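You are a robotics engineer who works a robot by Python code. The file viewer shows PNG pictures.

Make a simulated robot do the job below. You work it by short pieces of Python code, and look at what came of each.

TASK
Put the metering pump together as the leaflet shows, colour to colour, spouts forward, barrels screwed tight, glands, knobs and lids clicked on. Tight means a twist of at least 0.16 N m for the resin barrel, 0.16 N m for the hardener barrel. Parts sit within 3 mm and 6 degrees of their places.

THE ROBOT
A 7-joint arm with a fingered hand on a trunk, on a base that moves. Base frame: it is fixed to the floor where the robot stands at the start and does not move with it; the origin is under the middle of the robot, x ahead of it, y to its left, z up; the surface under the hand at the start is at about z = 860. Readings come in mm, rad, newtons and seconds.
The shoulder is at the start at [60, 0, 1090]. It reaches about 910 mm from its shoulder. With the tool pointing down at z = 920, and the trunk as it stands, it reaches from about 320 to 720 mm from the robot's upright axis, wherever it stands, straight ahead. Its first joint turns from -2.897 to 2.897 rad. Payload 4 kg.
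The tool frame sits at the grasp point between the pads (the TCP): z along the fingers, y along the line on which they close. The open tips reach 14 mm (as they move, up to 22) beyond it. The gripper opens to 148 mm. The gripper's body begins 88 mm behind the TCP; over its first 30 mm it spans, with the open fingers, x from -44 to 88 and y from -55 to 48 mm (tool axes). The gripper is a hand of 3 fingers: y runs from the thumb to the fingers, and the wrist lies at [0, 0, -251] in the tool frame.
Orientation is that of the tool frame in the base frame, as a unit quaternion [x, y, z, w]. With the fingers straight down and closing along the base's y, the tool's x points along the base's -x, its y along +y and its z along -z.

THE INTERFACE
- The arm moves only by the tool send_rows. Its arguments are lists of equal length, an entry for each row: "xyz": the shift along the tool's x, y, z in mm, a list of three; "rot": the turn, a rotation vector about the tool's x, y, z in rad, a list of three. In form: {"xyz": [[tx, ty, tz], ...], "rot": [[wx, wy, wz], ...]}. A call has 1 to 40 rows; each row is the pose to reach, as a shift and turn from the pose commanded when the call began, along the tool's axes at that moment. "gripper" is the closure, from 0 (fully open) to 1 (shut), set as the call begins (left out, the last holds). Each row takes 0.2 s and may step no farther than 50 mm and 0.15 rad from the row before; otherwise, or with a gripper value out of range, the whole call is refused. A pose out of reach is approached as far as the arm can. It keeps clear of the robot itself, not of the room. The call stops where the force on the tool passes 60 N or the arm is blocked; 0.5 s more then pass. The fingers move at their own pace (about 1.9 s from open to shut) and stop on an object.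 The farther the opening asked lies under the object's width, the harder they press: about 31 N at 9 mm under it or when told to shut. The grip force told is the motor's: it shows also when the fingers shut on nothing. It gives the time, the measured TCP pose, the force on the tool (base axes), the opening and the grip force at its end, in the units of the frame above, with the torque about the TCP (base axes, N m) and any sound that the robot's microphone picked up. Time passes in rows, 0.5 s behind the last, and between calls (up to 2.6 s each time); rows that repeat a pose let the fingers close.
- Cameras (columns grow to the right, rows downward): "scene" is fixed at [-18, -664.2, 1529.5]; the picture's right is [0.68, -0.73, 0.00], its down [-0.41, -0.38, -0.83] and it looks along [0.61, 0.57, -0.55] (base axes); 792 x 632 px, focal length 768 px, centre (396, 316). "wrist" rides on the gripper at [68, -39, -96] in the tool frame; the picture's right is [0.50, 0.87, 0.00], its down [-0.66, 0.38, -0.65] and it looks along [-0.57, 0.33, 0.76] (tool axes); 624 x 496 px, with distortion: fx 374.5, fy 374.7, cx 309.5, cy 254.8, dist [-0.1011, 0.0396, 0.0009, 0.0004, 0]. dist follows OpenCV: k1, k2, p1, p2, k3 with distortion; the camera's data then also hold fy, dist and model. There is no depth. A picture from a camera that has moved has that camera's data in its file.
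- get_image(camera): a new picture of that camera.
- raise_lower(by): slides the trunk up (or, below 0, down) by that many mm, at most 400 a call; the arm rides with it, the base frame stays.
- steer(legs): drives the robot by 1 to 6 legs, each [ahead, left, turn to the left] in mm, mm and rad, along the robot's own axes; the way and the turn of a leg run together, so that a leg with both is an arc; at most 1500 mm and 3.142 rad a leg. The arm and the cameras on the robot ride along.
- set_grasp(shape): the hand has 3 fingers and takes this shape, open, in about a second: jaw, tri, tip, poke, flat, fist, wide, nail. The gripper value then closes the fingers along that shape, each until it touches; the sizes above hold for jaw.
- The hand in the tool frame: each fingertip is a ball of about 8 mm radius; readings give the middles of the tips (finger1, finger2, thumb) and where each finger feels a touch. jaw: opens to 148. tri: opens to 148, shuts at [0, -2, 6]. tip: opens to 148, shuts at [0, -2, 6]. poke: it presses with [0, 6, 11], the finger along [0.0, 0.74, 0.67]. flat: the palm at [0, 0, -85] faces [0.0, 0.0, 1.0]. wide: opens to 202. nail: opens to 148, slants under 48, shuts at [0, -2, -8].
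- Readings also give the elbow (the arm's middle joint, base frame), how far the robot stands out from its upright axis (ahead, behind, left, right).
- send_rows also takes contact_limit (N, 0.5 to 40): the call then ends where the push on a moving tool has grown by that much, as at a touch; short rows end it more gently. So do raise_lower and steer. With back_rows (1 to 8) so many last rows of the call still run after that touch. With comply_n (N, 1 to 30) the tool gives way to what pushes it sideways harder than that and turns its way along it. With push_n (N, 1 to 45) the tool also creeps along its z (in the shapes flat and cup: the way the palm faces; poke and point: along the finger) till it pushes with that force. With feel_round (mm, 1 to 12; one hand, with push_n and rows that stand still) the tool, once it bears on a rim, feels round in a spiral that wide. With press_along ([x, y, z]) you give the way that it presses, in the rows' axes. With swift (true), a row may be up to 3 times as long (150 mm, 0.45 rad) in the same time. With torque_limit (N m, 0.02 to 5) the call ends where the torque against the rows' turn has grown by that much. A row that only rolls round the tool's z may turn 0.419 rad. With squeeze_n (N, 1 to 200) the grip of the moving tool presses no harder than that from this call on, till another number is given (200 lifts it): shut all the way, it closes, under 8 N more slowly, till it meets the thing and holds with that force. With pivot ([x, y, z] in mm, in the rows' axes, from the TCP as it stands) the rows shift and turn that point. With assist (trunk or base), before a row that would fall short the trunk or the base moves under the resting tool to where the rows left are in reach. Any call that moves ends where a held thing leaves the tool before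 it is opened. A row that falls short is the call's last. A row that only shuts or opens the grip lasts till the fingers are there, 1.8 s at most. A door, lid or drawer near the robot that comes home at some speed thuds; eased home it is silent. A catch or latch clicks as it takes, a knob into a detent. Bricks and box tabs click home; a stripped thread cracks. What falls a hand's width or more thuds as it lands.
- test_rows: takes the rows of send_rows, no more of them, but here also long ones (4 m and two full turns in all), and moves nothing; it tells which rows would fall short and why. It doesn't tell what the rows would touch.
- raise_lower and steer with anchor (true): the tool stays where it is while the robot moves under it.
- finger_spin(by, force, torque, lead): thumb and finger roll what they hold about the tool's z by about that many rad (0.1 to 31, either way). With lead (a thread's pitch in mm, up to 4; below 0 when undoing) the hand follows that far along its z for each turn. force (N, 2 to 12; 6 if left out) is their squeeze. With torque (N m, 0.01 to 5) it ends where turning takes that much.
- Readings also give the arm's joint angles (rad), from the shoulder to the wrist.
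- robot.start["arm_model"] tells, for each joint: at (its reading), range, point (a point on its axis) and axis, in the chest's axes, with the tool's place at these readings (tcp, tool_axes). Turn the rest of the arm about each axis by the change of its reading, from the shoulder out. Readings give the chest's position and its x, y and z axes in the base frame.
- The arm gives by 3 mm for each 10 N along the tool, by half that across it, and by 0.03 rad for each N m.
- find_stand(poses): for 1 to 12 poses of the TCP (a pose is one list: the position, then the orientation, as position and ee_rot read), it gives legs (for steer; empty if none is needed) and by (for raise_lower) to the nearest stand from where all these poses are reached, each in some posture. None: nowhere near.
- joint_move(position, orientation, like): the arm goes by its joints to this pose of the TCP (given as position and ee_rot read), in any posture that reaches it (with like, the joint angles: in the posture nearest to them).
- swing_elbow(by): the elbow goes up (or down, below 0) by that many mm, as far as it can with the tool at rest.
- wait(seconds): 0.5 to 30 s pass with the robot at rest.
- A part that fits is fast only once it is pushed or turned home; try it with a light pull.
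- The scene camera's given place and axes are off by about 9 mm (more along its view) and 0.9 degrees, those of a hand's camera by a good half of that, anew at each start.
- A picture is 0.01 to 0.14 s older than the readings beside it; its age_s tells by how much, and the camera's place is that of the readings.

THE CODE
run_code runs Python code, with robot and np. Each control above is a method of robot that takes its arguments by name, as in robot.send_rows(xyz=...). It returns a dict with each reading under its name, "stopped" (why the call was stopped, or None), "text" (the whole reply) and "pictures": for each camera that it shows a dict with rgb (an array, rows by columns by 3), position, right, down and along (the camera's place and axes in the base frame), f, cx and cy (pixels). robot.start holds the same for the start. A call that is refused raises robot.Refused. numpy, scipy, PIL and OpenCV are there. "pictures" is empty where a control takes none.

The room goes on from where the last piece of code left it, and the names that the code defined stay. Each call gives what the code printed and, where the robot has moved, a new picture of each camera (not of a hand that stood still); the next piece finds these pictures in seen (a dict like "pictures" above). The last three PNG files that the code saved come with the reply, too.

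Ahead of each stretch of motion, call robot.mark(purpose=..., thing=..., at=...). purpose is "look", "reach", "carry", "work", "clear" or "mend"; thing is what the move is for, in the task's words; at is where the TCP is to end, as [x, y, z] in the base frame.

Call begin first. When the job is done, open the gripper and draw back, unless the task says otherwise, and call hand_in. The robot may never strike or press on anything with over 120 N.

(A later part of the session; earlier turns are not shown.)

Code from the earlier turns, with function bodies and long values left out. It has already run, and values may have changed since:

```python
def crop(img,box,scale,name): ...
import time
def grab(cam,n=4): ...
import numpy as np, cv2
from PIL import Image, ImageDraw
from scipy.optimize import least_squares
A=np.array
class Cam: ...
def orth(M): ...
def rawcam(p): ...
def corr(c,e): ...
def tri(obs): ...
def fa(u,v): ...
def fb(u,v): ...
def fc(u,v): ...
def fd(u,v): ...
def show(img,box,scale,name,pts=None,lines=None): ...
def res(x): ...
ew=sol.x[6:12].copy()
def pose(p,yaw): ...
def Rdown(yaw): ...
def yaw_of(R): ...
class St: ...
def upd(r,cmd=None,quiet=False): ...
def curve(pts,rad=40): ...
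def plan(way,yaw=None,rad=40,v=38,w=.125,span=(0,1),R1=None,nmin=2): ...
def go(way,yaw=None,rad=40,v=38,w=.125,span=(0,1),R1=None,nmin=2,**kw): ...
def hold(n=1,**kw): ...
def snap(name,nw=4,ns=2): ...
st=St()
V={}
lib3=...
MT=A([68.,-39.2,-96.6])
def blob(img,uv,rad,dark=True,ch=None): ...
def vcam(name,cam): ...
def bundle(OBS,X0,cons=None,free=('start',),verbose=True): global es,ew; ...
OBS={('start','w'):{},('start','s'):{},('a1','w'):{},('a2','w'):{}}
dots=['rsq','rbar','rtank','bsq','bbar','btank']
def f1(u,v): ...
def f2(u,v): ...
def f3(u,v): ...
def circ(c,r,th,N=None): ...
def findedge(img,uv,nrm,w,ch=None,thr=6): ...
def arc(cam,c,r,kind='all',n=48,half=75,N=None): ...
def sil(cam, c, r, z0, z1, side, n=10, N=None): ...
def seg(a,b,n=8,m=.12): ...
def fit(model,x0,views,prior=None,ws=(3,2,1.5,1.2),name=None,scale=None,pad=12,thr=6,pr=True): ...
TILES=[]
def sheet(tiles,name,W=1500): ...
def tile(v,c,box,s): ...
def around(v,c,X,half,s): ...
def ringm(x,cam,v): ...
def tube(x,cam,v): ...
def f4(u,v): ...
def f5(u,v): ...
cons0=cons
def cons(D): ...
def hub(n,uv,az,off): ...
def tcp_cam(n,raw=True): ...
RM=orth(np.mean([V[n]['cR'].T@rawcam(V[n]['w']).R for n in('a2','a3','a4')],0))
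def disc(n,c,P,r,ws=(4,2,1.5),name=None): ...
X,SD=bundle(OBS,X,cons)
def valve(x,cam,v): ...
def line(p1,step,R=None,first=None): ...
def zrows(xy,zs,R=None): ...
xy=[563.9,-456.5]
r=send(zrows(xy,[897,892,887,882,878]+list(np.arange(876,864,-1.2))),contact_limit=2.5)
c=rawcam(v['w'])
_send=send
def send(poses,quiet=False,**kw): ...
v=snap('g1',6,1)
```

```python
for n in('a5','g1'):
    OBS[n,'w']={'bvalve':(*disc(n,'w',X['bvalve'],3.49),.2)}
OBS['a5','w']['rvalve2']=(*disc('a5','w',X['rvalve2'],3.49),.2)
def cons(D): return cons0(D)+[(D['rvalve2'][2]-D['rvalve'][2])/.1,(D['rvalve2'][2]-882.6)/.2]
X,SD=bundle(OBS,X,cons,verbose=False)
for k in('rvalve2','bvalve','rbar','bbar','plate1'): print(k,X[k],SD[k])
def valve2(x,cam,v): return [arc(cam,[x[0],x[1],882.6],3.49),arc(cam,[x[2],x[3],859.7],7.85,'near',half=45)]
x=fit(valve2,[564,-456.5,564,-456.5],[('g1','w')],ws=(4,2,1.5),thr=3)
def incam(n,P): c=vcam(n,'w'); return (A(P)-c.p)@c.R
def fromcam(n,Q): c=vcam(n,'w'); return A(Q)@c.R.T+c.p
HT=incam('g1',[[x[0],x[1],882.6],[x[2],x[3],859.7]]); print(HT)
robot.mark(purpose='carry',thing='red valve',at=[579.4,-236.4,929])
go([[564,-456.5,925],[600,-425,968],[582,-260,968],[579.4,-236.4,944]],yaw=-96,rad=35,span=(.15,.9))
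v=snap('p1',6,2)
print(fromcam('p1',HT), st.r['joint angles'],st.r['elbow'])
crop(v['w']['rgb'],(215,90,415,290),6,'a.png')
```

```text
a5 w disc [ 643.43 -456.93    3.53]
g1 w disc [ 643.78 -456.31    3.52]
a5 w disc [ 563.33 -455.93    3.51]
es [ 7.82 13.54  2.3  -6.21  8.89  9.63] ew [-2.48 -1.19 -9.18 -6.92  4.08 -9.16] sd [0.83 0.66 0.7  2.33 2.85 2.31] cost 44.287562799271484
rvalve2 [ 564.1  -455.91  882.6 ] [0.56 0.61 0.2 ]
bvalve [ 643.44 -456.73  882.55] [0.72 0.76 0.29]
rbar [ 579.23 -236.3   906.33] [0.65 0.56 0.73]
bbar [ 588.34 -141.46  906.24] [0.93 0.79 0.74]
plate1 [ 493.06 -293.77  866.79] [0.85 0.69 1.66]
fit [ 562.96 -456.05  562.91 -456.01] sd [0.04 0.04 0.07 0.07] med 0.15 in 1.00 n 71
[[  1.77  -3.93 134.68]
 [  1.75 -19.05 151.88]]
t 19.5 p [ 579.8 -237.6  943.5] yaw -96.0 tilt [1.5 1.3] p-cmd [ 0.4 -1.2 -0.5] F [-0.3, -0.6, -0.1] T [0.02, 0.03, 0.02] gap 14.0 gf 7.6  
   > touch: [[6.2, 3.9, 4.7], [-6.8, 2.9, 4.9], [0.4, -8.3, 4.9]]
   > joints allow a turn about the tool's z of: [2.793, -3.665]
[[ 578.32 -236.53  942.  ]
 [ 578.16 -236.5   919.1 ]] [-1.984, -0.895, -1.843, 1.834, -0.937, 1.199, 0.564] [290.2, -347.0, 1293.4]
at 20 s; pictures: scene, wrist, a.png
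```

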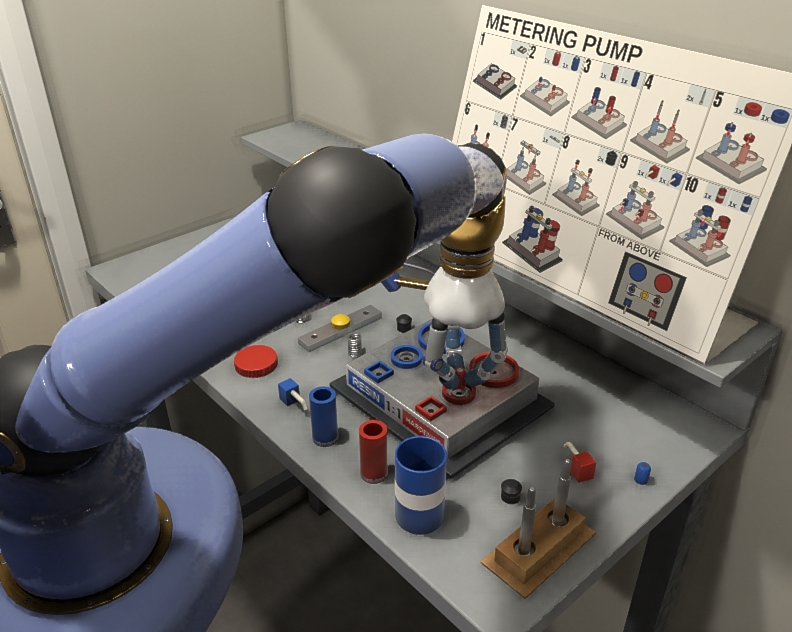

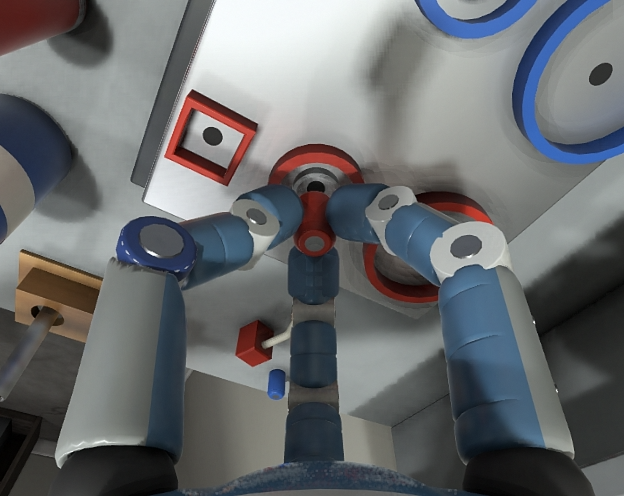

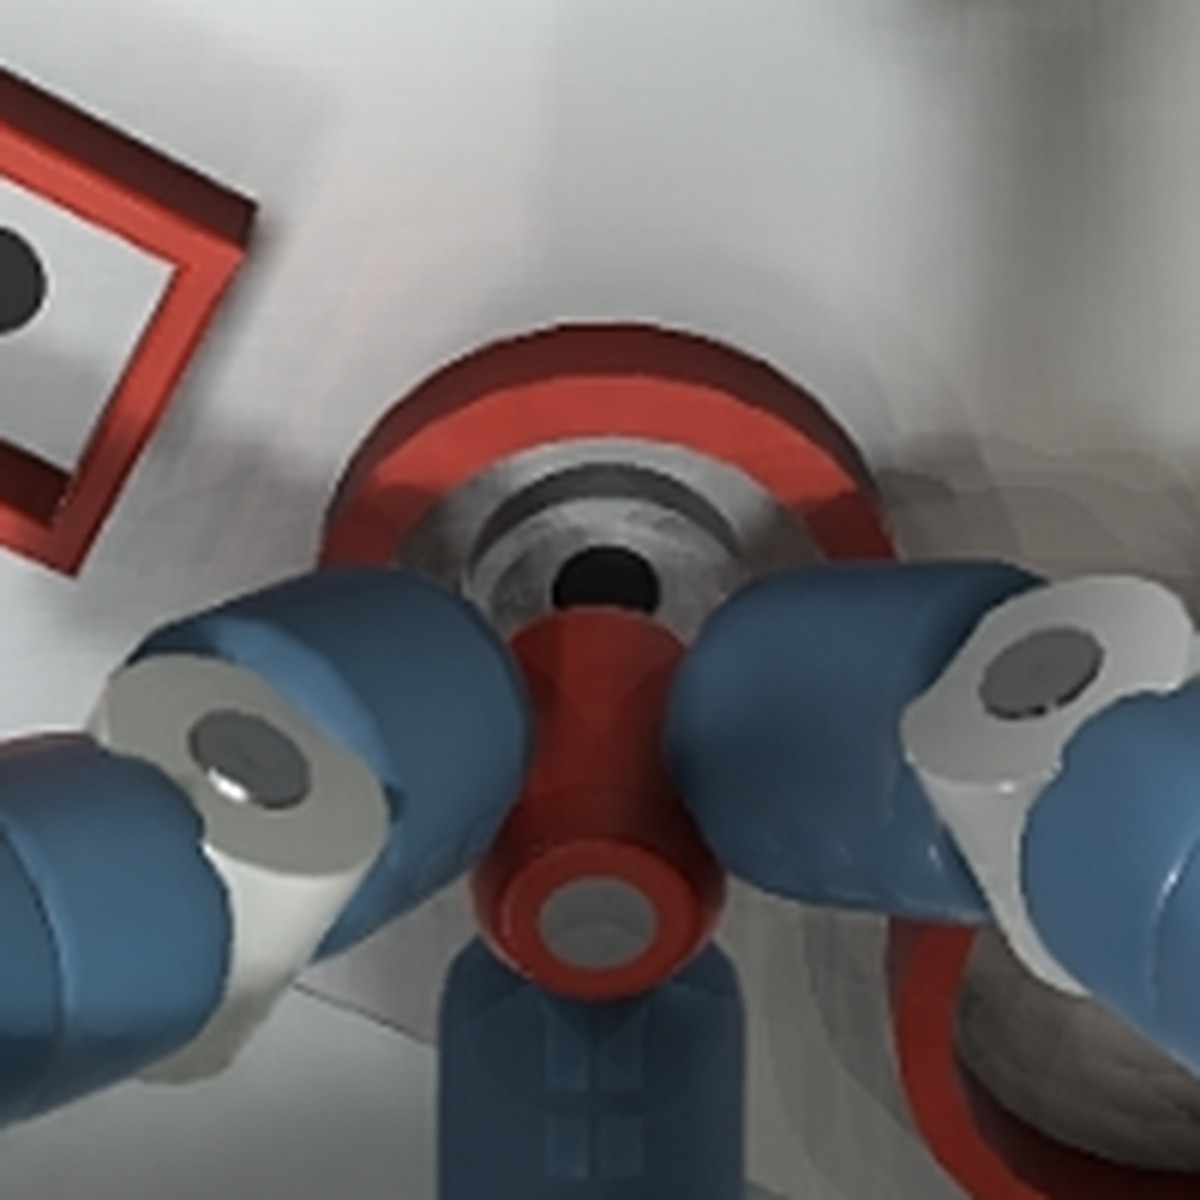

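```python
lib3=lib3.replace("r+=[x[12+6*j:15+6*j]/.25,x[15+6*j:18+6*j]/.7]","r+=[x[12+6*j:15+6*j]/.55,x[15+6*j:18+6*j]/1.0]"); exec(lib3)
OBS['p1','w']={k:(*disc('p1','w',X[k],3.7),.15) for k in('rsq','btank')}
OBS['p1','w']['rs1']=(*(0,0),1); del OBS['p1','w']['rs1']
OBS['a2','w']['rsq']=(*disc('a2','w',X['rsq'],3.7),.15); OBS['a2','w']['rbar']=(*disc('a2','w',X['rbar'],3.7),.15)
xx=fit(lambda x,cam,v:[arc(cam,[x[0],x[1],X['rbar'][2]],3.9,'near',half=85)],X['rbar'][:2],[('p1','w')],ws=(3,2,1.5))
OBS['p1','w']['rbar']=(*vcam('p1','w').proj([*xx,X['rbar'][2]])[0],.3)
OBS['start','s']['rbar']=(*OBS['start','s']['rbar'][:2],1.5)
X,SD=bundle(OBS,X,cons)
for k in dots: print(k,X[k])
d=X['bbar']-X['rbar']; print(np.linalg.norm(d),np.degrees(np.arctan2(-d[0],d[1])))
for a,b in (('rsq','rbar'),('rbar','rtank'),('bsq','bbar'),('bbar','btank')): d=X[b]-X[a]; print(np.linalg.norm(d),np.degrees(np.arctan2(d[1],d[0])))
x=fit(valve2,[564,-456.5,564,-456.5],[('g1','w')],ws=(4,2,1.5),thr=3)
HT=incam('g1',[[x[0],x[1],882.6],[x[2],x[3],859.7]]); print(HT); print(fromcam('p1',HT))
```

```text
p1 w disc [ 531.3  -230.1     3.91]
p1 w disc [ 651.48 -147.08    3.92]
a2 w disc [ 531.59 -231.35    3.93]
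a2 w disc [ 579.22 -236.33    3.92]
fit [ 578.57 -234.95] sd [0.04 0.04] med 0.04 in 1.00 n 24
start w rms 0.35 []
start s rms 0.36 []
a1 w rms 0.28 []
a2 w rms 0.22 []
a3 w rms 0.30 []
a3 s rms 0.09 []
a4 w rms 0.05 []
a5 w rms 0.05 []
g1 w rms 0.01 []
p1 w rms 0.06 []
es [ 7.97 13.35  1.95 -6.27  8.71 10.12] ew [-2.69 -1.08 -9.25 -7.18  4.93 -8.01] sd [0.91 0.71 0.96 2.06 3.43 3.49] cost 33.847247923130446
a1 [-0.35  0.04 -0.    0.04 -0.15 -0.9 ]
a2 [ 0.42 -0.42 -0.26  0.02  0.58 -0.14]
a3 [-0.08 -0.3  -0.71  0.1  -0.25  0.35]
a4 [-0.54 -0.05  0.31  0.09 -0.2   0.11]
a5 [ 0.3  -0.27  0.54 -0.05  0.23 -0.32]
g1 [ 0.13  0.6   0.17 -0.15  0.01  0.09]
p1 [ 0.16  0.89 -0.15 -0.22  0.06  0.08]
start [-0.18 -0.06 -0.08  0.06 -0.12  0.42]
rsq [ 531.63 -231.15  906.05]
rbar [ 579.34 -236.14  906.04]
rtank [ 642.79 -242.86  906.08]
bsq [ 541.57 -135.86  906.06]
bbar [ 588.6  -141.16  905.97]
btank [ 652.86 -147.55  906.07]
95.42931151099549 -5.569655487694536
47.97710080125874 -5.972183202980044
63.80668549170385 -6.044980710557513
47.33143963265525 -6.425800889211643
64.57124919885456 -5.685160289077143
fit [ 562.71 -456.11  562.69 -456.08] sd [0.04 0.04 0.06 0.07] med 0.16 in 1.00 n 71
[[  1.77  -3.93 134.81]
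 [  1.75 -19.07 151.99]]
[[ 578.7  -237.16  942.77]
 [ 578.57 -237.11  919.87]]
at 20 s; pictures: none, as the robot has not moved
```

```python
xy=[580.1,-235.55]
r=send(zrows(xy,[940,937,935.5]+list(np.arange(934.5,927,-1.0))),contact_limit=2.5)
print(st.cp)
v=snap('p2',4,1)
crop(v['w']['rgb'],(215,90,415,290),5,'a.png')
```

```text
t 21.4 p [ 579.8 -237.3  932.9] yaw -96.2 tilt [1.5 1.3] p-cmd [0. 0. 0.] F [-0.1, -0.6, 0.4] T [-0.03, 0.01, 0.0] gap 14.3 gf 8.3 STOP: stopped in row 7: the force on the tool changed by as much as was asked; the commanded pose now lies on the row's line, as far along as the tool got
   > touch: [[7.7, 3.4, 5.5], [-7.2, 4.7, 4.6], [0.6, -7.9, 4.8]]
   > joints allow a turn about the tool's z of: [2.793, -3.665]
   > stopped in row 7: the force on the tool changed by as much as was asked; the commanded pose now lies on the row's line, as far along as the tool got
[ 580.1  -235.55  932.9 ]
at 21 s; pictures: scene, wrist, a.png
```

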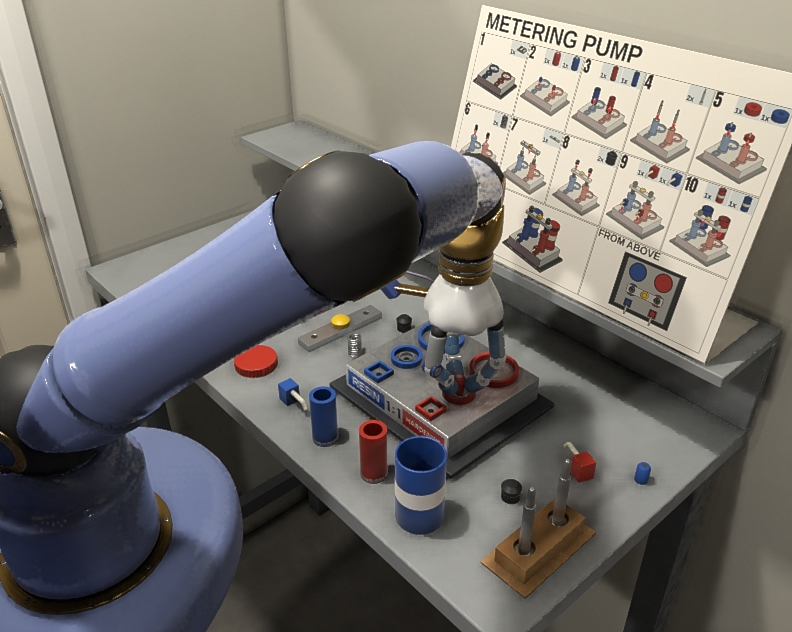

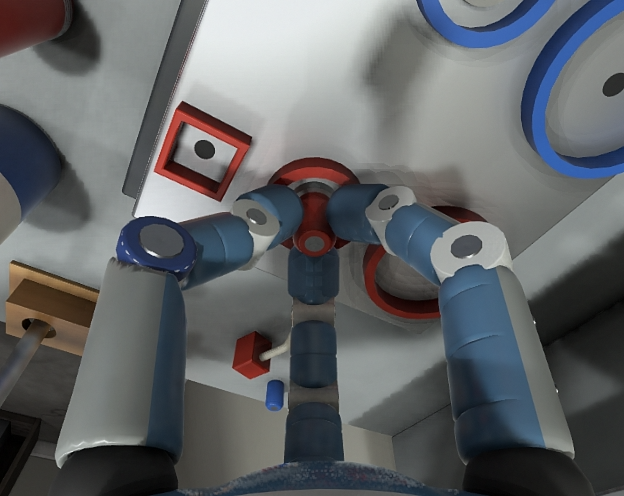

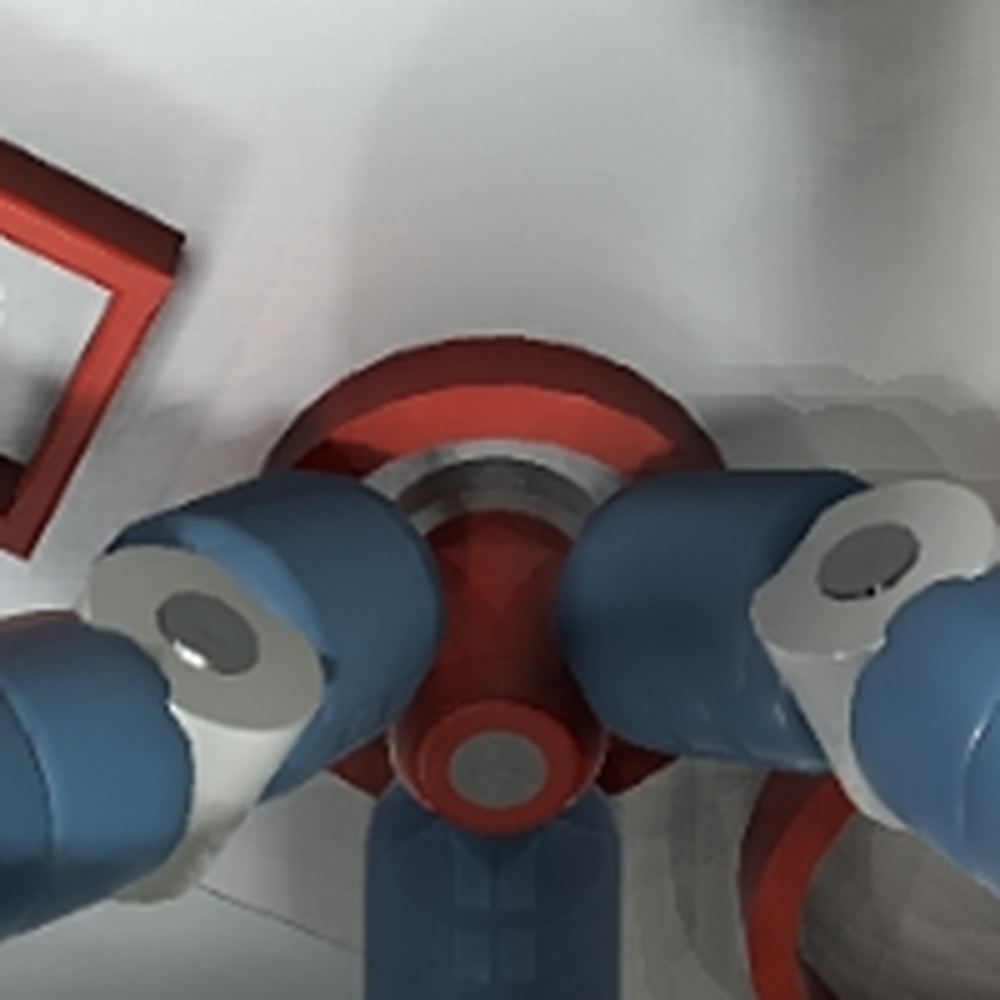

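```python
lib5=r'''
def fingers(n):
    """finger centre lines in the tool frame"""
    out=[]
    for t in V[n]['tips']:
        r=np.hypot(t[0],t[1]); e=A([t[0],t[1],0])/r; z=A([0,0,1.])
        rk=np.interp(r,[14,26,37,82],[45,53,58,66]); rd=np.interp(r,[14,26,37,82],[27,39,50,78])
        out.append([e*38-z*88,e*rk-z*41,e*rd-z*9,t])
    return out
def segdist(o,d,a,b):
    # distance of rays (o,d) from segment a-b, and depth along the ray
    ts=np.linspace(0,1,12)[:,None]; Q=a+ts*(b-a)-o; s=d@Q.T; D=np.sqrt(np.maximum((Q*Q).sum(1)[None]-s*s,0)); i=D.argmin(1); j=np.arange(len(d))
    return D[j,i],s[j,i]
def visible(v,cam,P,extra=()):
    n=v[0]; p,R=V[n]['cp'],V[n]['cR']; d=P-cam.p; L=np.linalg.norm(d,axis=1); d=d/L[:,None]; ok=(d@cam.R[:,2])>.62
    for f in fingers(n):
        for i,rr in enumerate((17,15,12.5)):
            D,s=segdist(cam.p,d,R@f[i]+p,R@f[i+1]+p); ok&=~((D<rr)&(s<L+2))
    D,s=segdist(cam.p,d,R@A([0,0,-120.])+p,R@A([0,0,-250.])+p); ok&=~((D<48)&(s<L)&(s>0))
    for a,b,rr in extra:
        D,s=segdist(cam.p,d,A(a,float),A(b,float)); ok&=~((D<rr)&(s<L))
    return ok
def B2W(u,w,z,b=None):
    b=BASE if b is None else b; c,s=np.cos(np.radians(b[2])),np.sin(np.radians(b[2]))
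    return A([b[0]+c*u-s*w,b[1]+s*u+c*w,z])
def basemodel(cam,b,skip=()):
    ox,oy,ph,zf,hw,us,ut,zr,zt,zs,so,si,rbo,rbi,rto,rti=b; L=[]
    for sd,k in((-1,'r'),(1,'b')):
        w=sd*hw
        if k+'bar' not in skip:
            c=B2W(0,w,zr,b); f=B2W(0,w,zf,b)
            L+=[arc(cam,c,rbo,n=72),arc(cam,f,rbo,'near',half=45)]
            if k+'barin' not in skip: L+=[arc(cam,c,rbi,n=60)]
        if k+'tank' not in skip:
            c=B2W(ut,w,zt,b); f=B2W(ut,w,zf,b)
            L+=[arc(cam,c,rto,n=96),arc(cam,f,rto,'near',half=45)]
            if k+'tankin' not in skip: L+=[arc(cam,c,rti,n=72),arc(cam,B2W(ut,w,zf+.3,b),3.92,n=24)]
        if k+'sq' not in skip:
            for h in((so,) if k+'sqin' in skip else (so,si)):
                q=[B2W(us+i*h,w+j*h,zs,b) for i,j in((1,1),(1,-1),(-1,-1),(-1,1))]
                L+=[seg(q[i],q[(i+1)%4],8) for i in range(4)]
            if k+'sqin' not in skip: L+=[arc(cam,B2W(us,w,zf+.3,b),3.92,n=24)]
    return L
def joint(model,x0,prior,views,camfree,extra=(),ws=(4,2.5,1.5,1.2),name=None,thr=5,sp=.8,sr=1.2,box=None,scale=2,pr=True):
    """fit model parameters and the per-view camera corrections together"""
    nx=len(x0); x=np.r_[x0,np.concatenate([V[n].get('e',np.zeros(6)) for n in camfree]) if camfree else []]
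    base={n:corr(rawcam(V[n]['w']),ew) for n in camfree}
    fr=np.r_[A(prior)>0,np.ones(6*len(camfree),bool)]; sg=np.r_[prior,np.tile([sp]*3+[sr]*3,len(camfree))]; mu=np.r_[x0,np.zeros(6*len(camfree))]
    def cam(x,v):
        if v[1]=='w' and v[0] in camfree: j=nx+6*list(camfree).index(v[0]); return corr(base[v[0]],x[j:j+6])
        return vcam(*v)
    for w in ws:
        M={}
        for v in views:
            c=cam(x,v); img=V[v[0]][v[1]]['rgb']; Ls=model(x[:nx],c,v); Q=[];Nn=[];OK=[]
            for L in Ls:
                uv=c.proj(L); t=np.gradient(uv,axis=0); t/=np.linalg.norm(t,axis=1)[:,None]+1e-9; nr=np.stack([t[:,1],-t[:,0]],1)
                q,ok=findedge(img,uv,nr,w,None,thr); Q.append(q);Nn.append(nr);OK.append(ok)
            ex=extra(v) if callable(extra) else extra
            M[v]=(np.vstack(Q),np.vstack(Nn),np.concatenate(OK)&visible(v,c,np.vstack(Ls),ex))
        def res(y):
            z=x.copy(); z[fr]=y; r=[]
            for v in views:
                c=cam(z,v); q,nr,ok=M[v]; e=((c.proj(np.vstack(model(z[:nx],c,v)))-q)*nr).sum(1)[ok]/.35
                r.append(np.sign(e)*np.sqrt(np.log1p(e*e)))
            return np.concatenate(r+[(z-mu)[fr]/sg[fr]])
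        sol=least_squares(res,x[fr],method='lm',max_nfev=400); x[fr]=sol.x
    sd=np.zeros(len(x)); sd[fr]=np.sqrt(np.diag(np.linalg.pinv(sol.jac.T@sol.jac))); rr=np.sqrt(np.expm1(sol.fun[:-fr.sum()]**2))*.35
    if pr: print('joint',x[:nx][fr[:nx]],'sd',sd[:nx][fr[:nx]],'med %.2f in %.2f n %d'%(np.median(rr),(rr<.5).mean(),len(rr)))
    for j,n in enumerate(camfree):
        V[n]['e']=x[nx+6*j:nx+6*j+6].copy()
        if pr: print('  ',n,V[n]['e'],'tcp',tcp(n)[0],'cmd',V[n]['cp'],'read',V[n]['p'])
    if name:
        T=[]
        for v in views:
            c=vcam(*v); uv=c.proj(np.vstack(model(x[:nx],c,v)))[M[v][2]]
            if len(uv)==0: continue
            bx=box or (*np.floor(uv.min(0)-10).astype(int),*np.ceil(uv.max(0)+10).astype(int)); t=tile(*v,bx,scale); d=ImageDraw.Draw(t)
            for u,vv in (uv-bx[:2])*scale: d.ellipse([u-1,vv-1,u+1,vv+1],fill=(0,255,0))
            T.append(t)
        if name=='+': TILES.extend(T)
        else: sheet(T,name)
    return x[:nx]
def tcp(n):
    c=vcam(n,'w'); m=corr(Cam(MT,RM,1,1,0,0),ew); R=c.R@m.R.T; return c.p-R@m.p,R
def locate(n,skip=(),extra=(),**kw):
    joint(lambda x,cam,v:basemodel(cam,BASE,skip),np.zeros(0),np.zeros(0),[(n,'w')],[n],extra,**kw)
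'''
open('lib5.py','w').write(lib5); exec(lib5)
ns=[n for n in V]
MT=np.mean([(rawcam(V[n]['w']).p-V[n]['p'])@V[n]['R'] for n in ns],0); RM=orth(np.mean([V[n]['R'].T@rawcam(V[n]['w']).R for n in ns],0)); print(MT)
for n in ns: print(n,(rawcam(V[n]['w']).p-V[n]['p'])@V[n]['R']-MT,(rawcam(V[n]['w']).p-V[n]['cp'])@V[n]['cR']-MT)
BASE=A([583.97,-188.65,-5.9,905.75,47.7,-47.8,64.2,913.8,914.5,911.8,14.7,10.4,20.9,16.45,31.65,27.25])
def heldv(v):
    return [(*fromcam(v[0],HT),9.5)] if v[0] in('p1','p2') else []
t0=time.time()
BASE=joint(lambda x,cam,v:basemodel(cam,x),BASE,[.3,.3,1,.3,1,1,1,2,2,2,2,2,1,1,1,1],[('start','w'),('a1','w'),('a2','w'),('p1','w'),('p2','w')],['start','a1','a2','p1','p2'],heldv,name='+')
print(time.time()-t0)
sheet(TILES[3:],'a.png'); TILES.clear()
for n in('p1','p2'): print(fromcam(n,HT)-B2W(0,-BASE[4],BASE[3]))
```

```text
[ 67.63 -39.88 -97.36]
start [ 0.27  0.47 -0.06] [ 0.27  0.47 -0.06]
a1 [0.77 1.67 0.14] [0.77 1.67 0.14]
a2 [-1.14 -0.31 -0.33] [0.51 0.78 0.26]
a3 [-1.04  0.38 -0.03] [0.01 0.81 0.36]
a4 [ 0.91 -0.47 -0.58] [-0.06  0.62 -0.64]
a5 [-1.26 -0.96 -0.88] [-1.26 -0.96 -0.88]
g1 [-1.47 -0.78 -0.38] [ 0.35 -0.55 -0.14]
p1 [ 1.73 -0.83  1.11] [ 0.45 -0.16  1.46]
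p2 [1.22 0.83 1.01] [-0.58  1.05  0.86]
joint [ 584.12 -188.69   -6.02  905.67   47.92  -47.97   63.87  913.52  914.59  913.7    13.58   10.59   20.87   16.43   31.68   27.33] sd [0.24 0.24 0.03 0.26 0.06 0.07 0.09 0.26 0.25 0.26 0.02 0.02 0.03 0.02 0.04 0.04] med 0.10 in 0.97 n 2823
   start [-0.12 -0.55 -0.33  0.02 -0.16  0.54] tcp [ 359.15 -157.62 1162.77] cmd [ 359.9 -157.5 1162.9] read [ 359.9 -157.5 1162.9]
   a1 [-0.5   0.11  0.08  0.85 -0.07 -0.98] tcp [ 449.16 -272.86 1163.03] cmd [ 449.6 -273.9 1163.3] read [ 449.6 -273.9 1163.3]
   a2 [ 0.5  -0.98  0.23 -0.76 -0.04 -0.89] tcp [ 530.38 -304.2  1039.19] cmd [ 530. -305. 1040.] read [ 530.5 -303.6 1039.6]
   p1 [-0.05  0.77 -0.08 -0.74 -0.35 -0.08] tcp [ 579.21 -236.56  943.12] cmd [ 579.4 -236.4  944. ] read [ 579.8 -237.6  943.5]
   p2 [-0.6  -0.44 -1.28  0.79 -1.58 -0.05] tcp [ 579.79 -235.5   932.68] cmd [ 580.1  -235.55  932.9 ] read [ 579.8 -237.3  932.9]
31.681541442871094
[[-0.62 -0.93 37.02]
 [-0.76 -0.89 14.12]]
[[-0.04  0.13 26.58]
 [-0.17  0.18  3.68]]
at 21 s; pictures: a.png
```

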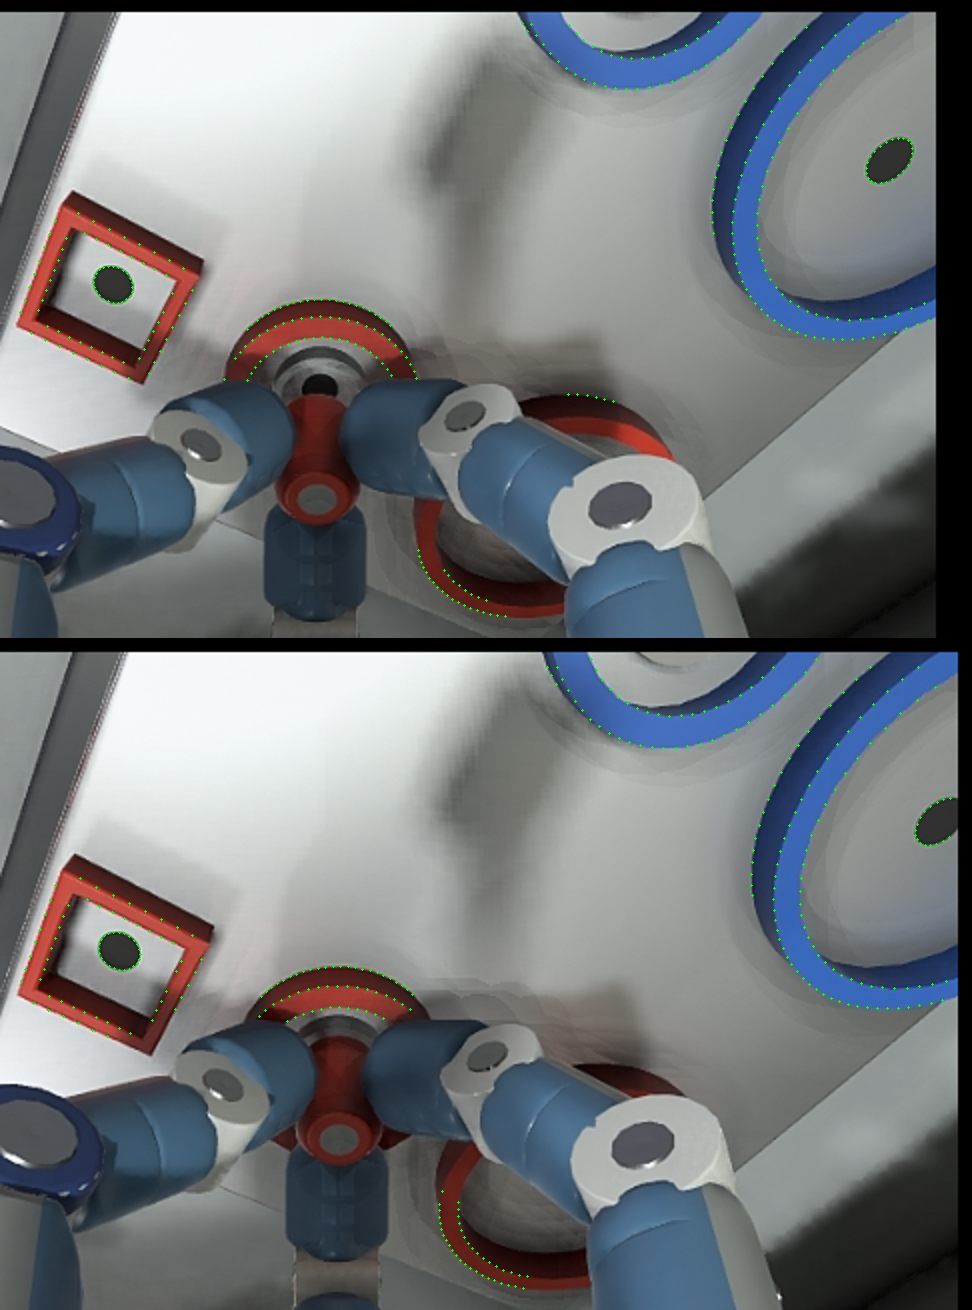

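```python
RB=B2W(0,-BASE[4],BASE[3]); BB=B2W(0,BASE[4],BASE[3]); print(RB,BB)
def seat(x,cam,v):
    c=[x[0],x[1],x[2]]; L=[arc(cam,c,x[3],'near',half=55),arc(cam,[x[0],x[1],RB[2]],x[3],'near',half=55)]
    if v[0]=='a2': L+=[arc(cam,c,x[4],'far',half=55),arc(cam,[x[0],x[1],RB[2]],x[4],'far',half=55)]
    return L
xs=fit(seat,[RB[0],RB[1],909.7,10.5,8.45],[('p1','w'),('a2','w'),('p2','w')],prior=[.05,.05,1,1,1],name='+')
P=fromcam('p2',HT)
def valve3(x,cam,v): return [arc(cam,[x[0],x[1],x[4]+22.9],3.49),arc(cam,[x[2],x[3],x[4]],7.85,'near',half=42)]
x=fit(valve3,[*P[0,:2],*P[1,:2],xs[2]],[('p2','w')],prior=[3,3,3,3,.01],ws=(3,2,1.5),thr=3,name='+')
print(x[:2]-RB[:2],x[2:4]-RB[:2]); c=vcam('p2','w'); print('to cam',(c.p-RB))
TILES.append(tile('p2','w',(285,170,345,215),14))
sheet(TILES,'a.png')
```

```text
[ 579.09 -236.35  905.67] [ 589.14 -141.03  905.67]
fit [ 579.05 -236.34  910.52   10.3     8.53] sd [0.04 0.03 0.06 0.03 0.04] med 0.07 in 0.99 n 175
fit [ 578.73 -235.42  578.83 -235.74  910.52] sd [0.03 0.03 0.06 0.04 0.01] med 0.08 in 1.00 n 72
[-0.35  0.93] [-0.26  0.61]
to cam [-36.86  77.54 130.71]
at 21 s; pictures: a.png
```

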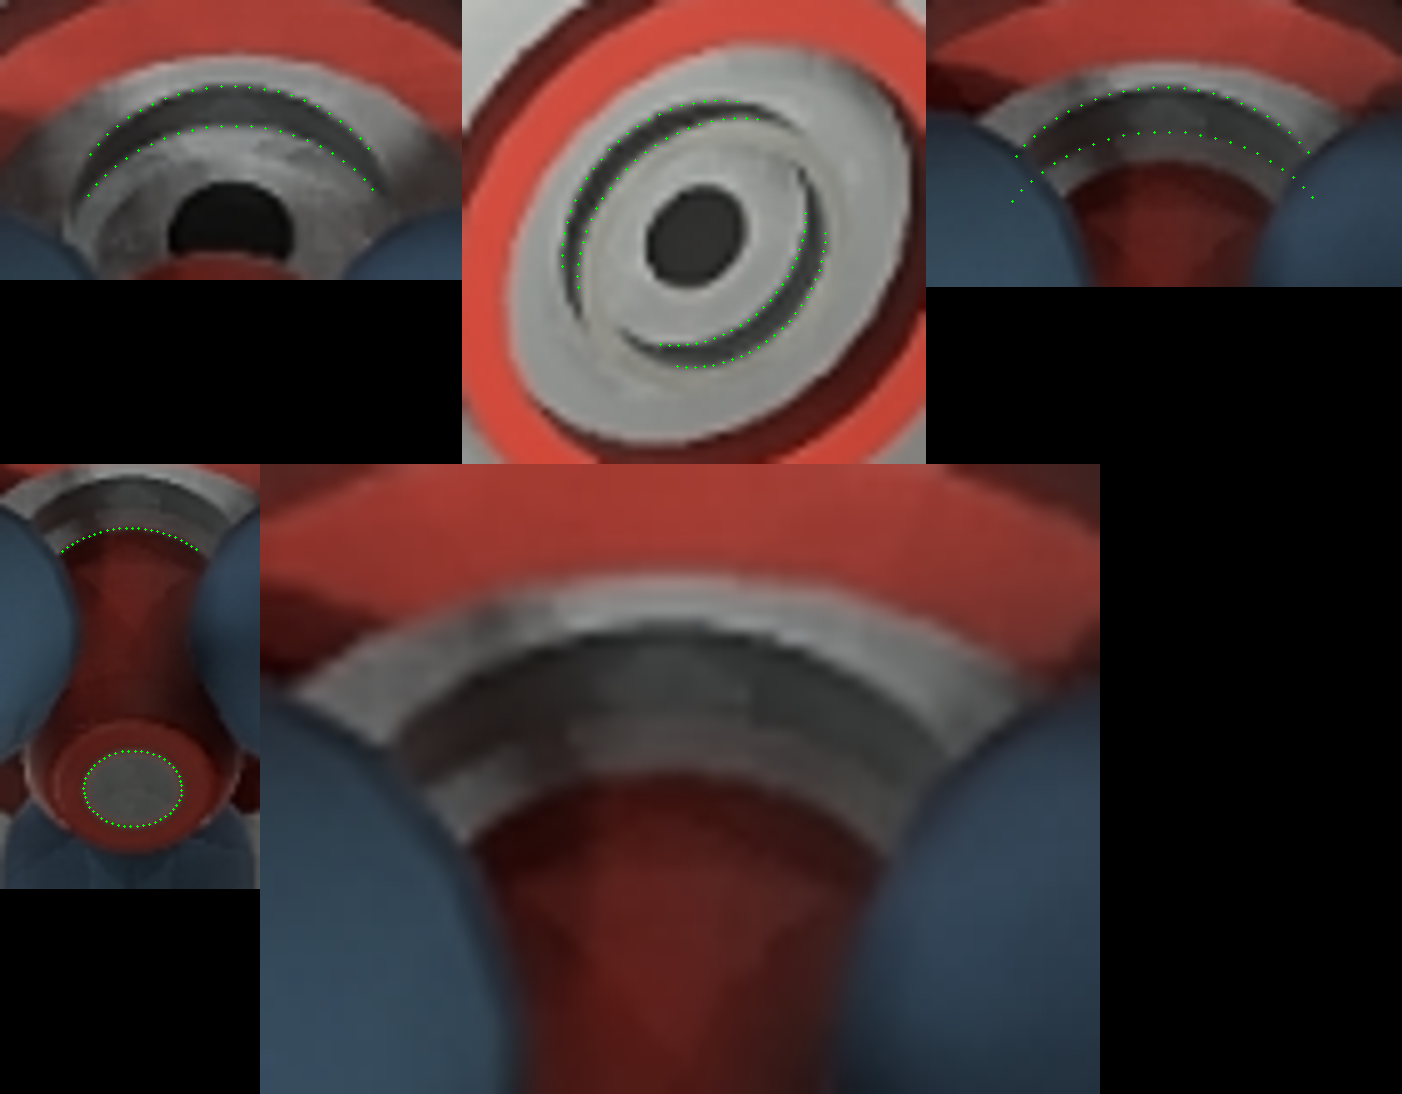

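```python
xy=[580.4,-236.3]
r=send(zrows(xy,[933.3,933.3]+list(np.arange(932.5,925,-1.0))),contact_limit=2.5)
print(st.cp)
v=snap('p3',4,1); locate('p3',extra=[(*fromcam('p3',HT),9.5)])
print(fromcam('p3',HT)-RB)
crop(v['w']['rgb'],(240,120,390,270),5,'a.png')
```

```text
t 23.9 p [ 581.4 -237.   929.5] yaw -96.2 tilt [1.5 1.3] p-cmd [0. 0. 0.] F [1.0, 0.0, 0.2] T [0.03, -0.01, 0.03] gap 14.2 gf 8.1 STOP: stopped in row 10: the force on the tool changed by as much as was asked; the commanded pose now lies on the row's line, as far along as the tool got
   > touch: [[6.7, 3.5, 4.9], [-6.2, 3.7, 5.1], [0.1, -8.5, 4.5]]
   > joints allow a turn about the tool's z of: [2.793, -3.665]
   > stopped in row 10: the force on the tool changed by as much as was asked; the commanded pose now lies on the row's line, as far along as the tool got
[ 580.4 -236.3  929.5]
joint [] sd [] med 0.11 in 0.94 n 315
   p3 [-1.24 -0.76 -0.51 -1.53 -0.01 -1.63] tcp [ 579.86 -236.38  929.07] cmd [ 580.4 -236.3  929.5] read [ 581.4 -237.   929.5]
[[ 0.03 -0.75 22.97]
 [-0.11 -0.69  0.07]]
at 24 s; pictures: scene, wrist, a.png
```

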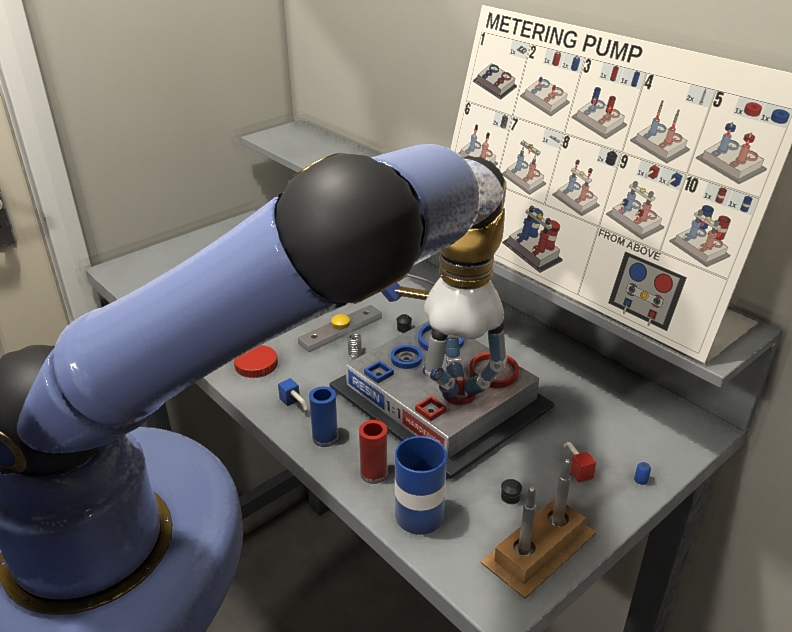

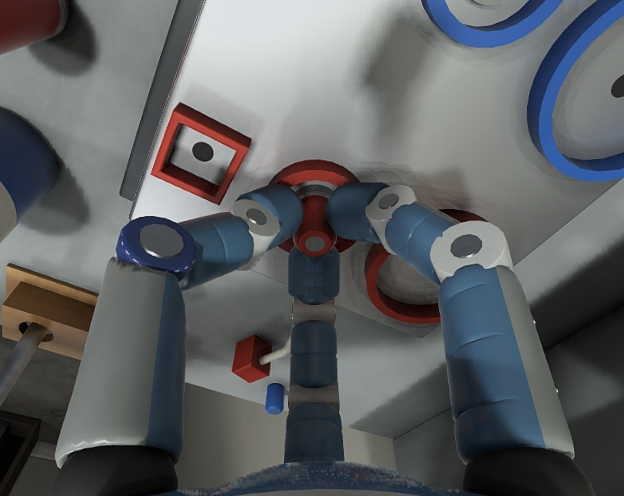

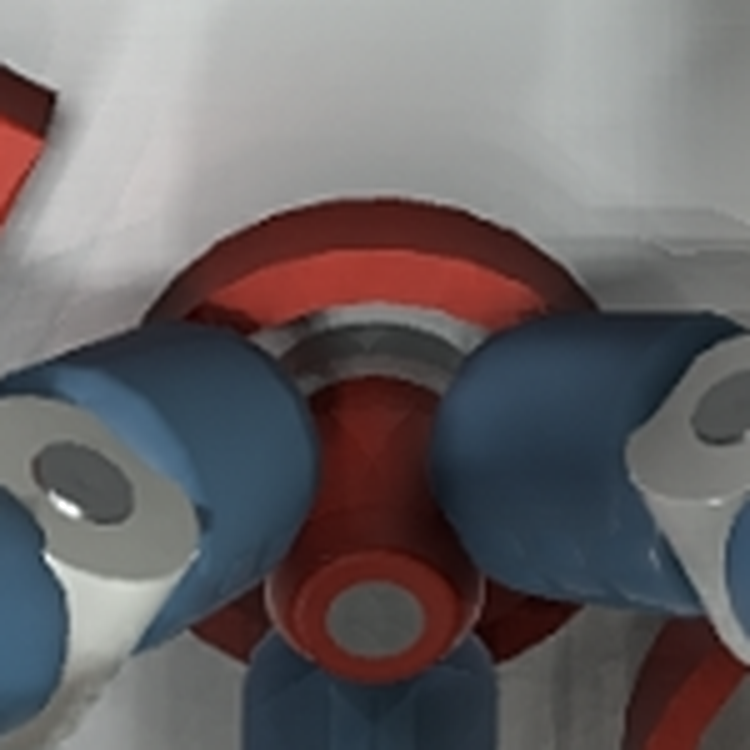

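```python
GC=A([-0.3,-1.1,0])
def cmdxy(P,yaw,gc=None):
    return (A([P[0],P[1],0.])-Rdown(yaw)@(GC if gc is None else A([gc[0],gc[1],0])))[:2]
def G(gap): return float(np.clip(1-gap/149.,0,1))
robot.mark(purpose='clear',thing='red valve',at=[580.4,-236.3,955])
send(zrows(xy,[929.8]),gripper=G(31))
xy=cmdxy(X['bvalve'],-96)
robot.mark(purpose='reach',thing='blue valve',at=[*xy,882.3])
go([[580.4,-236.3,968],[640,-420,955],[*xy,935],[*xy,905]],rad=30)
v=snap('b1',4,2)
u=disc('b1','w',X['bvalve'],3.49)
sheet([around('b1','s',RB+[0,0,10],35,8),around('b1','w',X['bvalve'],60,5)],'a.png')
```

```text
t 25.4 p [ 581.6 -237.   929.4] yaw -96.2 tilt [1.5 1.3] p-cmd [ 1.2 -0.7 -0.4] F [-0.9, 0.7, -0.3] T [-0.01, -0.02, 0.02] gap 34.6 gf 0.0  
   > joints allow a turn about the tool's z of: [2.793, -3.665]
t 28.0 p [ 644.2 -457.7  903.9] yaw -96.2 tilt [1.5 1.3] p-cmd [-0.19 -1.07 -1.1 ] F [-0.2, -0.1, -1.0] T [-0.01, -0.07, 0.0] gap 32.6 gf 0.0  
   > joints allow a turn about the tool's z of: [3.142, -2.967]
b1 w disc [ 643.86 -456.87    3.41]
at 28 s; pictures: scene, wrist, a.png
```

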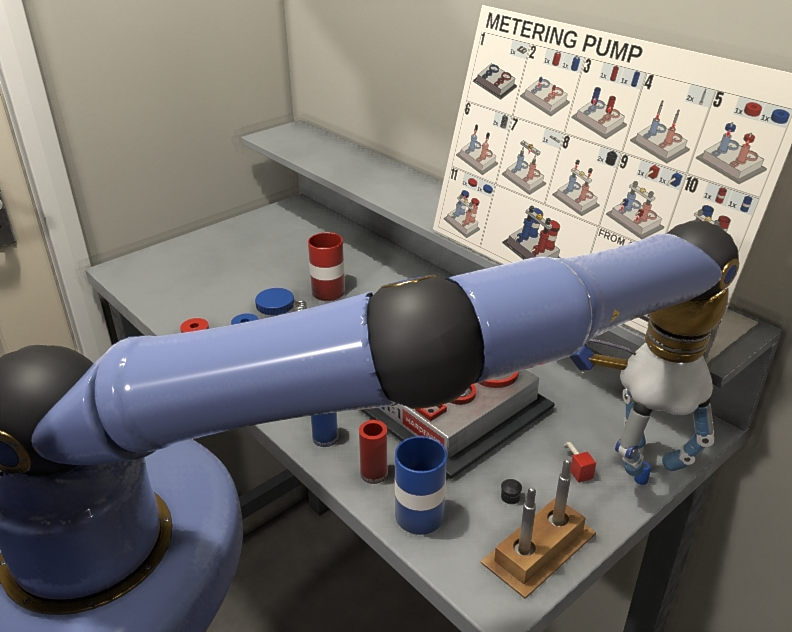

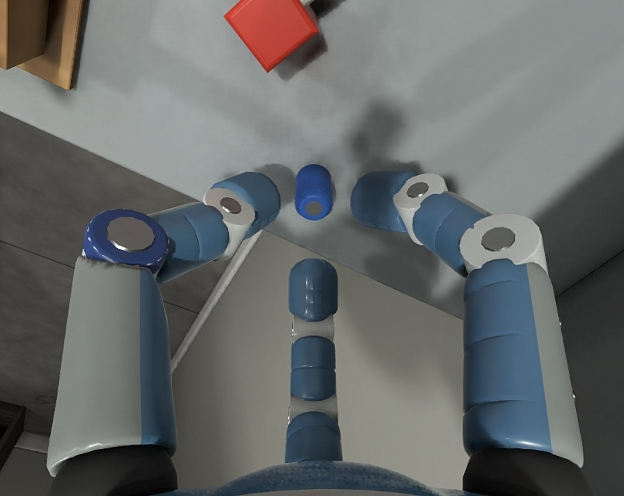

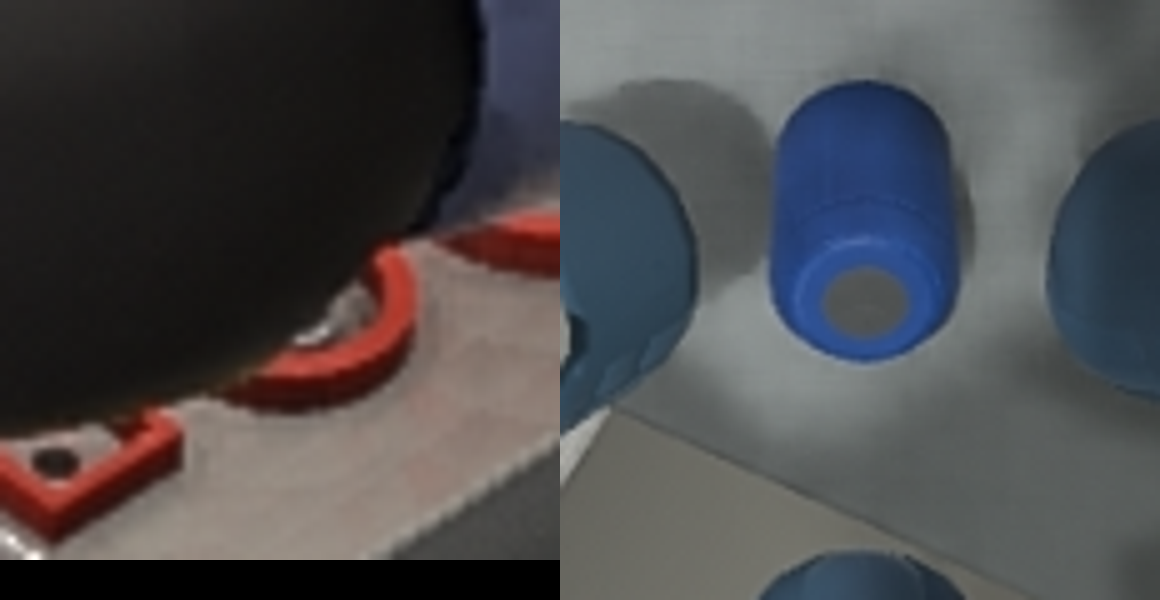

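```python
send(zrows(xy,[899,891,885,882.3]),quiet=True)
send(zrows(xy,[882.3]),gripper=1.0,squeeze_n=8)
v=snap('g2',4,1)
xy=BB[:2]+[1.3,0.05]
robot.mark(purpose='carry',thing='blue valve',at=[*xy,929.3])
go([[644.4,-456.6,950],[625,-300,975],[*xy,972],[*xy,942]],rad=[45,60,25])
print(st.r['joint angles'],st.r['elbow'])
v=snap('p4',6,2)
HT1=incam('p2',[[578.73,-235.42,933.42],[578.83,-235.74,910.52]]); print(HT1)
locate('p4',extra=[(*fromcam('p4',HT1),9.5),(RB,RB+[0,0,23],9.5)])
P=fromcam('p4',HT1); x=fit(valve3,[*P[0,:2],*P[1,:2],P[1,2]],[('p4','w')],prior=[3,3,3,3,.01],ws=(3,2,1.5),thr=3,name='+')
print(x[:2]-BB[:2],x[2:4]-BB[:2],x[4])
TILES.append(around('p4','s',RB+[0,0,10],30,8)); sheet(TILES,'a.png')
```

```text
t 30.6 p [ 645.2 -456.8  881.4] yaw -96.2 tilt [1.5 1.3] p-cmd [ 0.81 -0.17 -0.9 ] F [0.1, -0.8, -0.7] T [-0.01, 0.02, 0.0] gap 14.1 gf 8.0  
   > mean force: [-0.11, 0.03, 0.27]
   > touch: [[5.9, 4.1, 5.2], [-8.2, 4.5, 4.1], [0.1, -8.2, 4.9]]
   > joints allow a turn about the tool's z of: [3.142, -2.967]
t 33.9 p [ 591.4 -141.4  939.6] yaw -96.2 tilt [3.  2.7] p-cmd [ 0.96 -0.42 -2.4 ] F [-0.1, 0.3, 0.5] T [-0.01, 0.01, -0.01] gap 14.2 gf 7.6  
   > touch: [[5.9, 4.7, 5.0], [-7.2, 4.3, 5.2], [0.3, -7.1, 4.3]]
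   > joints allow a turn about the tool's z of: [2.618, -4.014]
[-2.199, -0.867, -1.864, 1.855, -0.915, 1.168, 0.771] [331.6, -307.4, 1298.8]
[[  1.81  -3.81 133.36]
 [  1.84 -18.63 150.82]]
joint [] sd [] med 0.10 in 0.93 n 319
   p4 [-1.75 -0.8   0.78 -0.13 -0.15 -0.62] tcp [ 590.7  -141.23  941.36] cmd [ 590.44 -140.98  942.  ] read [ 591.4 -141.4  939.6]
fit [ 588.77 -140.68  590.01 -142.69  919.2 ] sd [0.09 0.07 0.12 0.06 0.01] med 0.33 in 0.58 n 50
[-0.38  0.35] [ 0.87 -1.65] 919.1969608902624
at 34 s; pictures: scene, wrist, a.png
```

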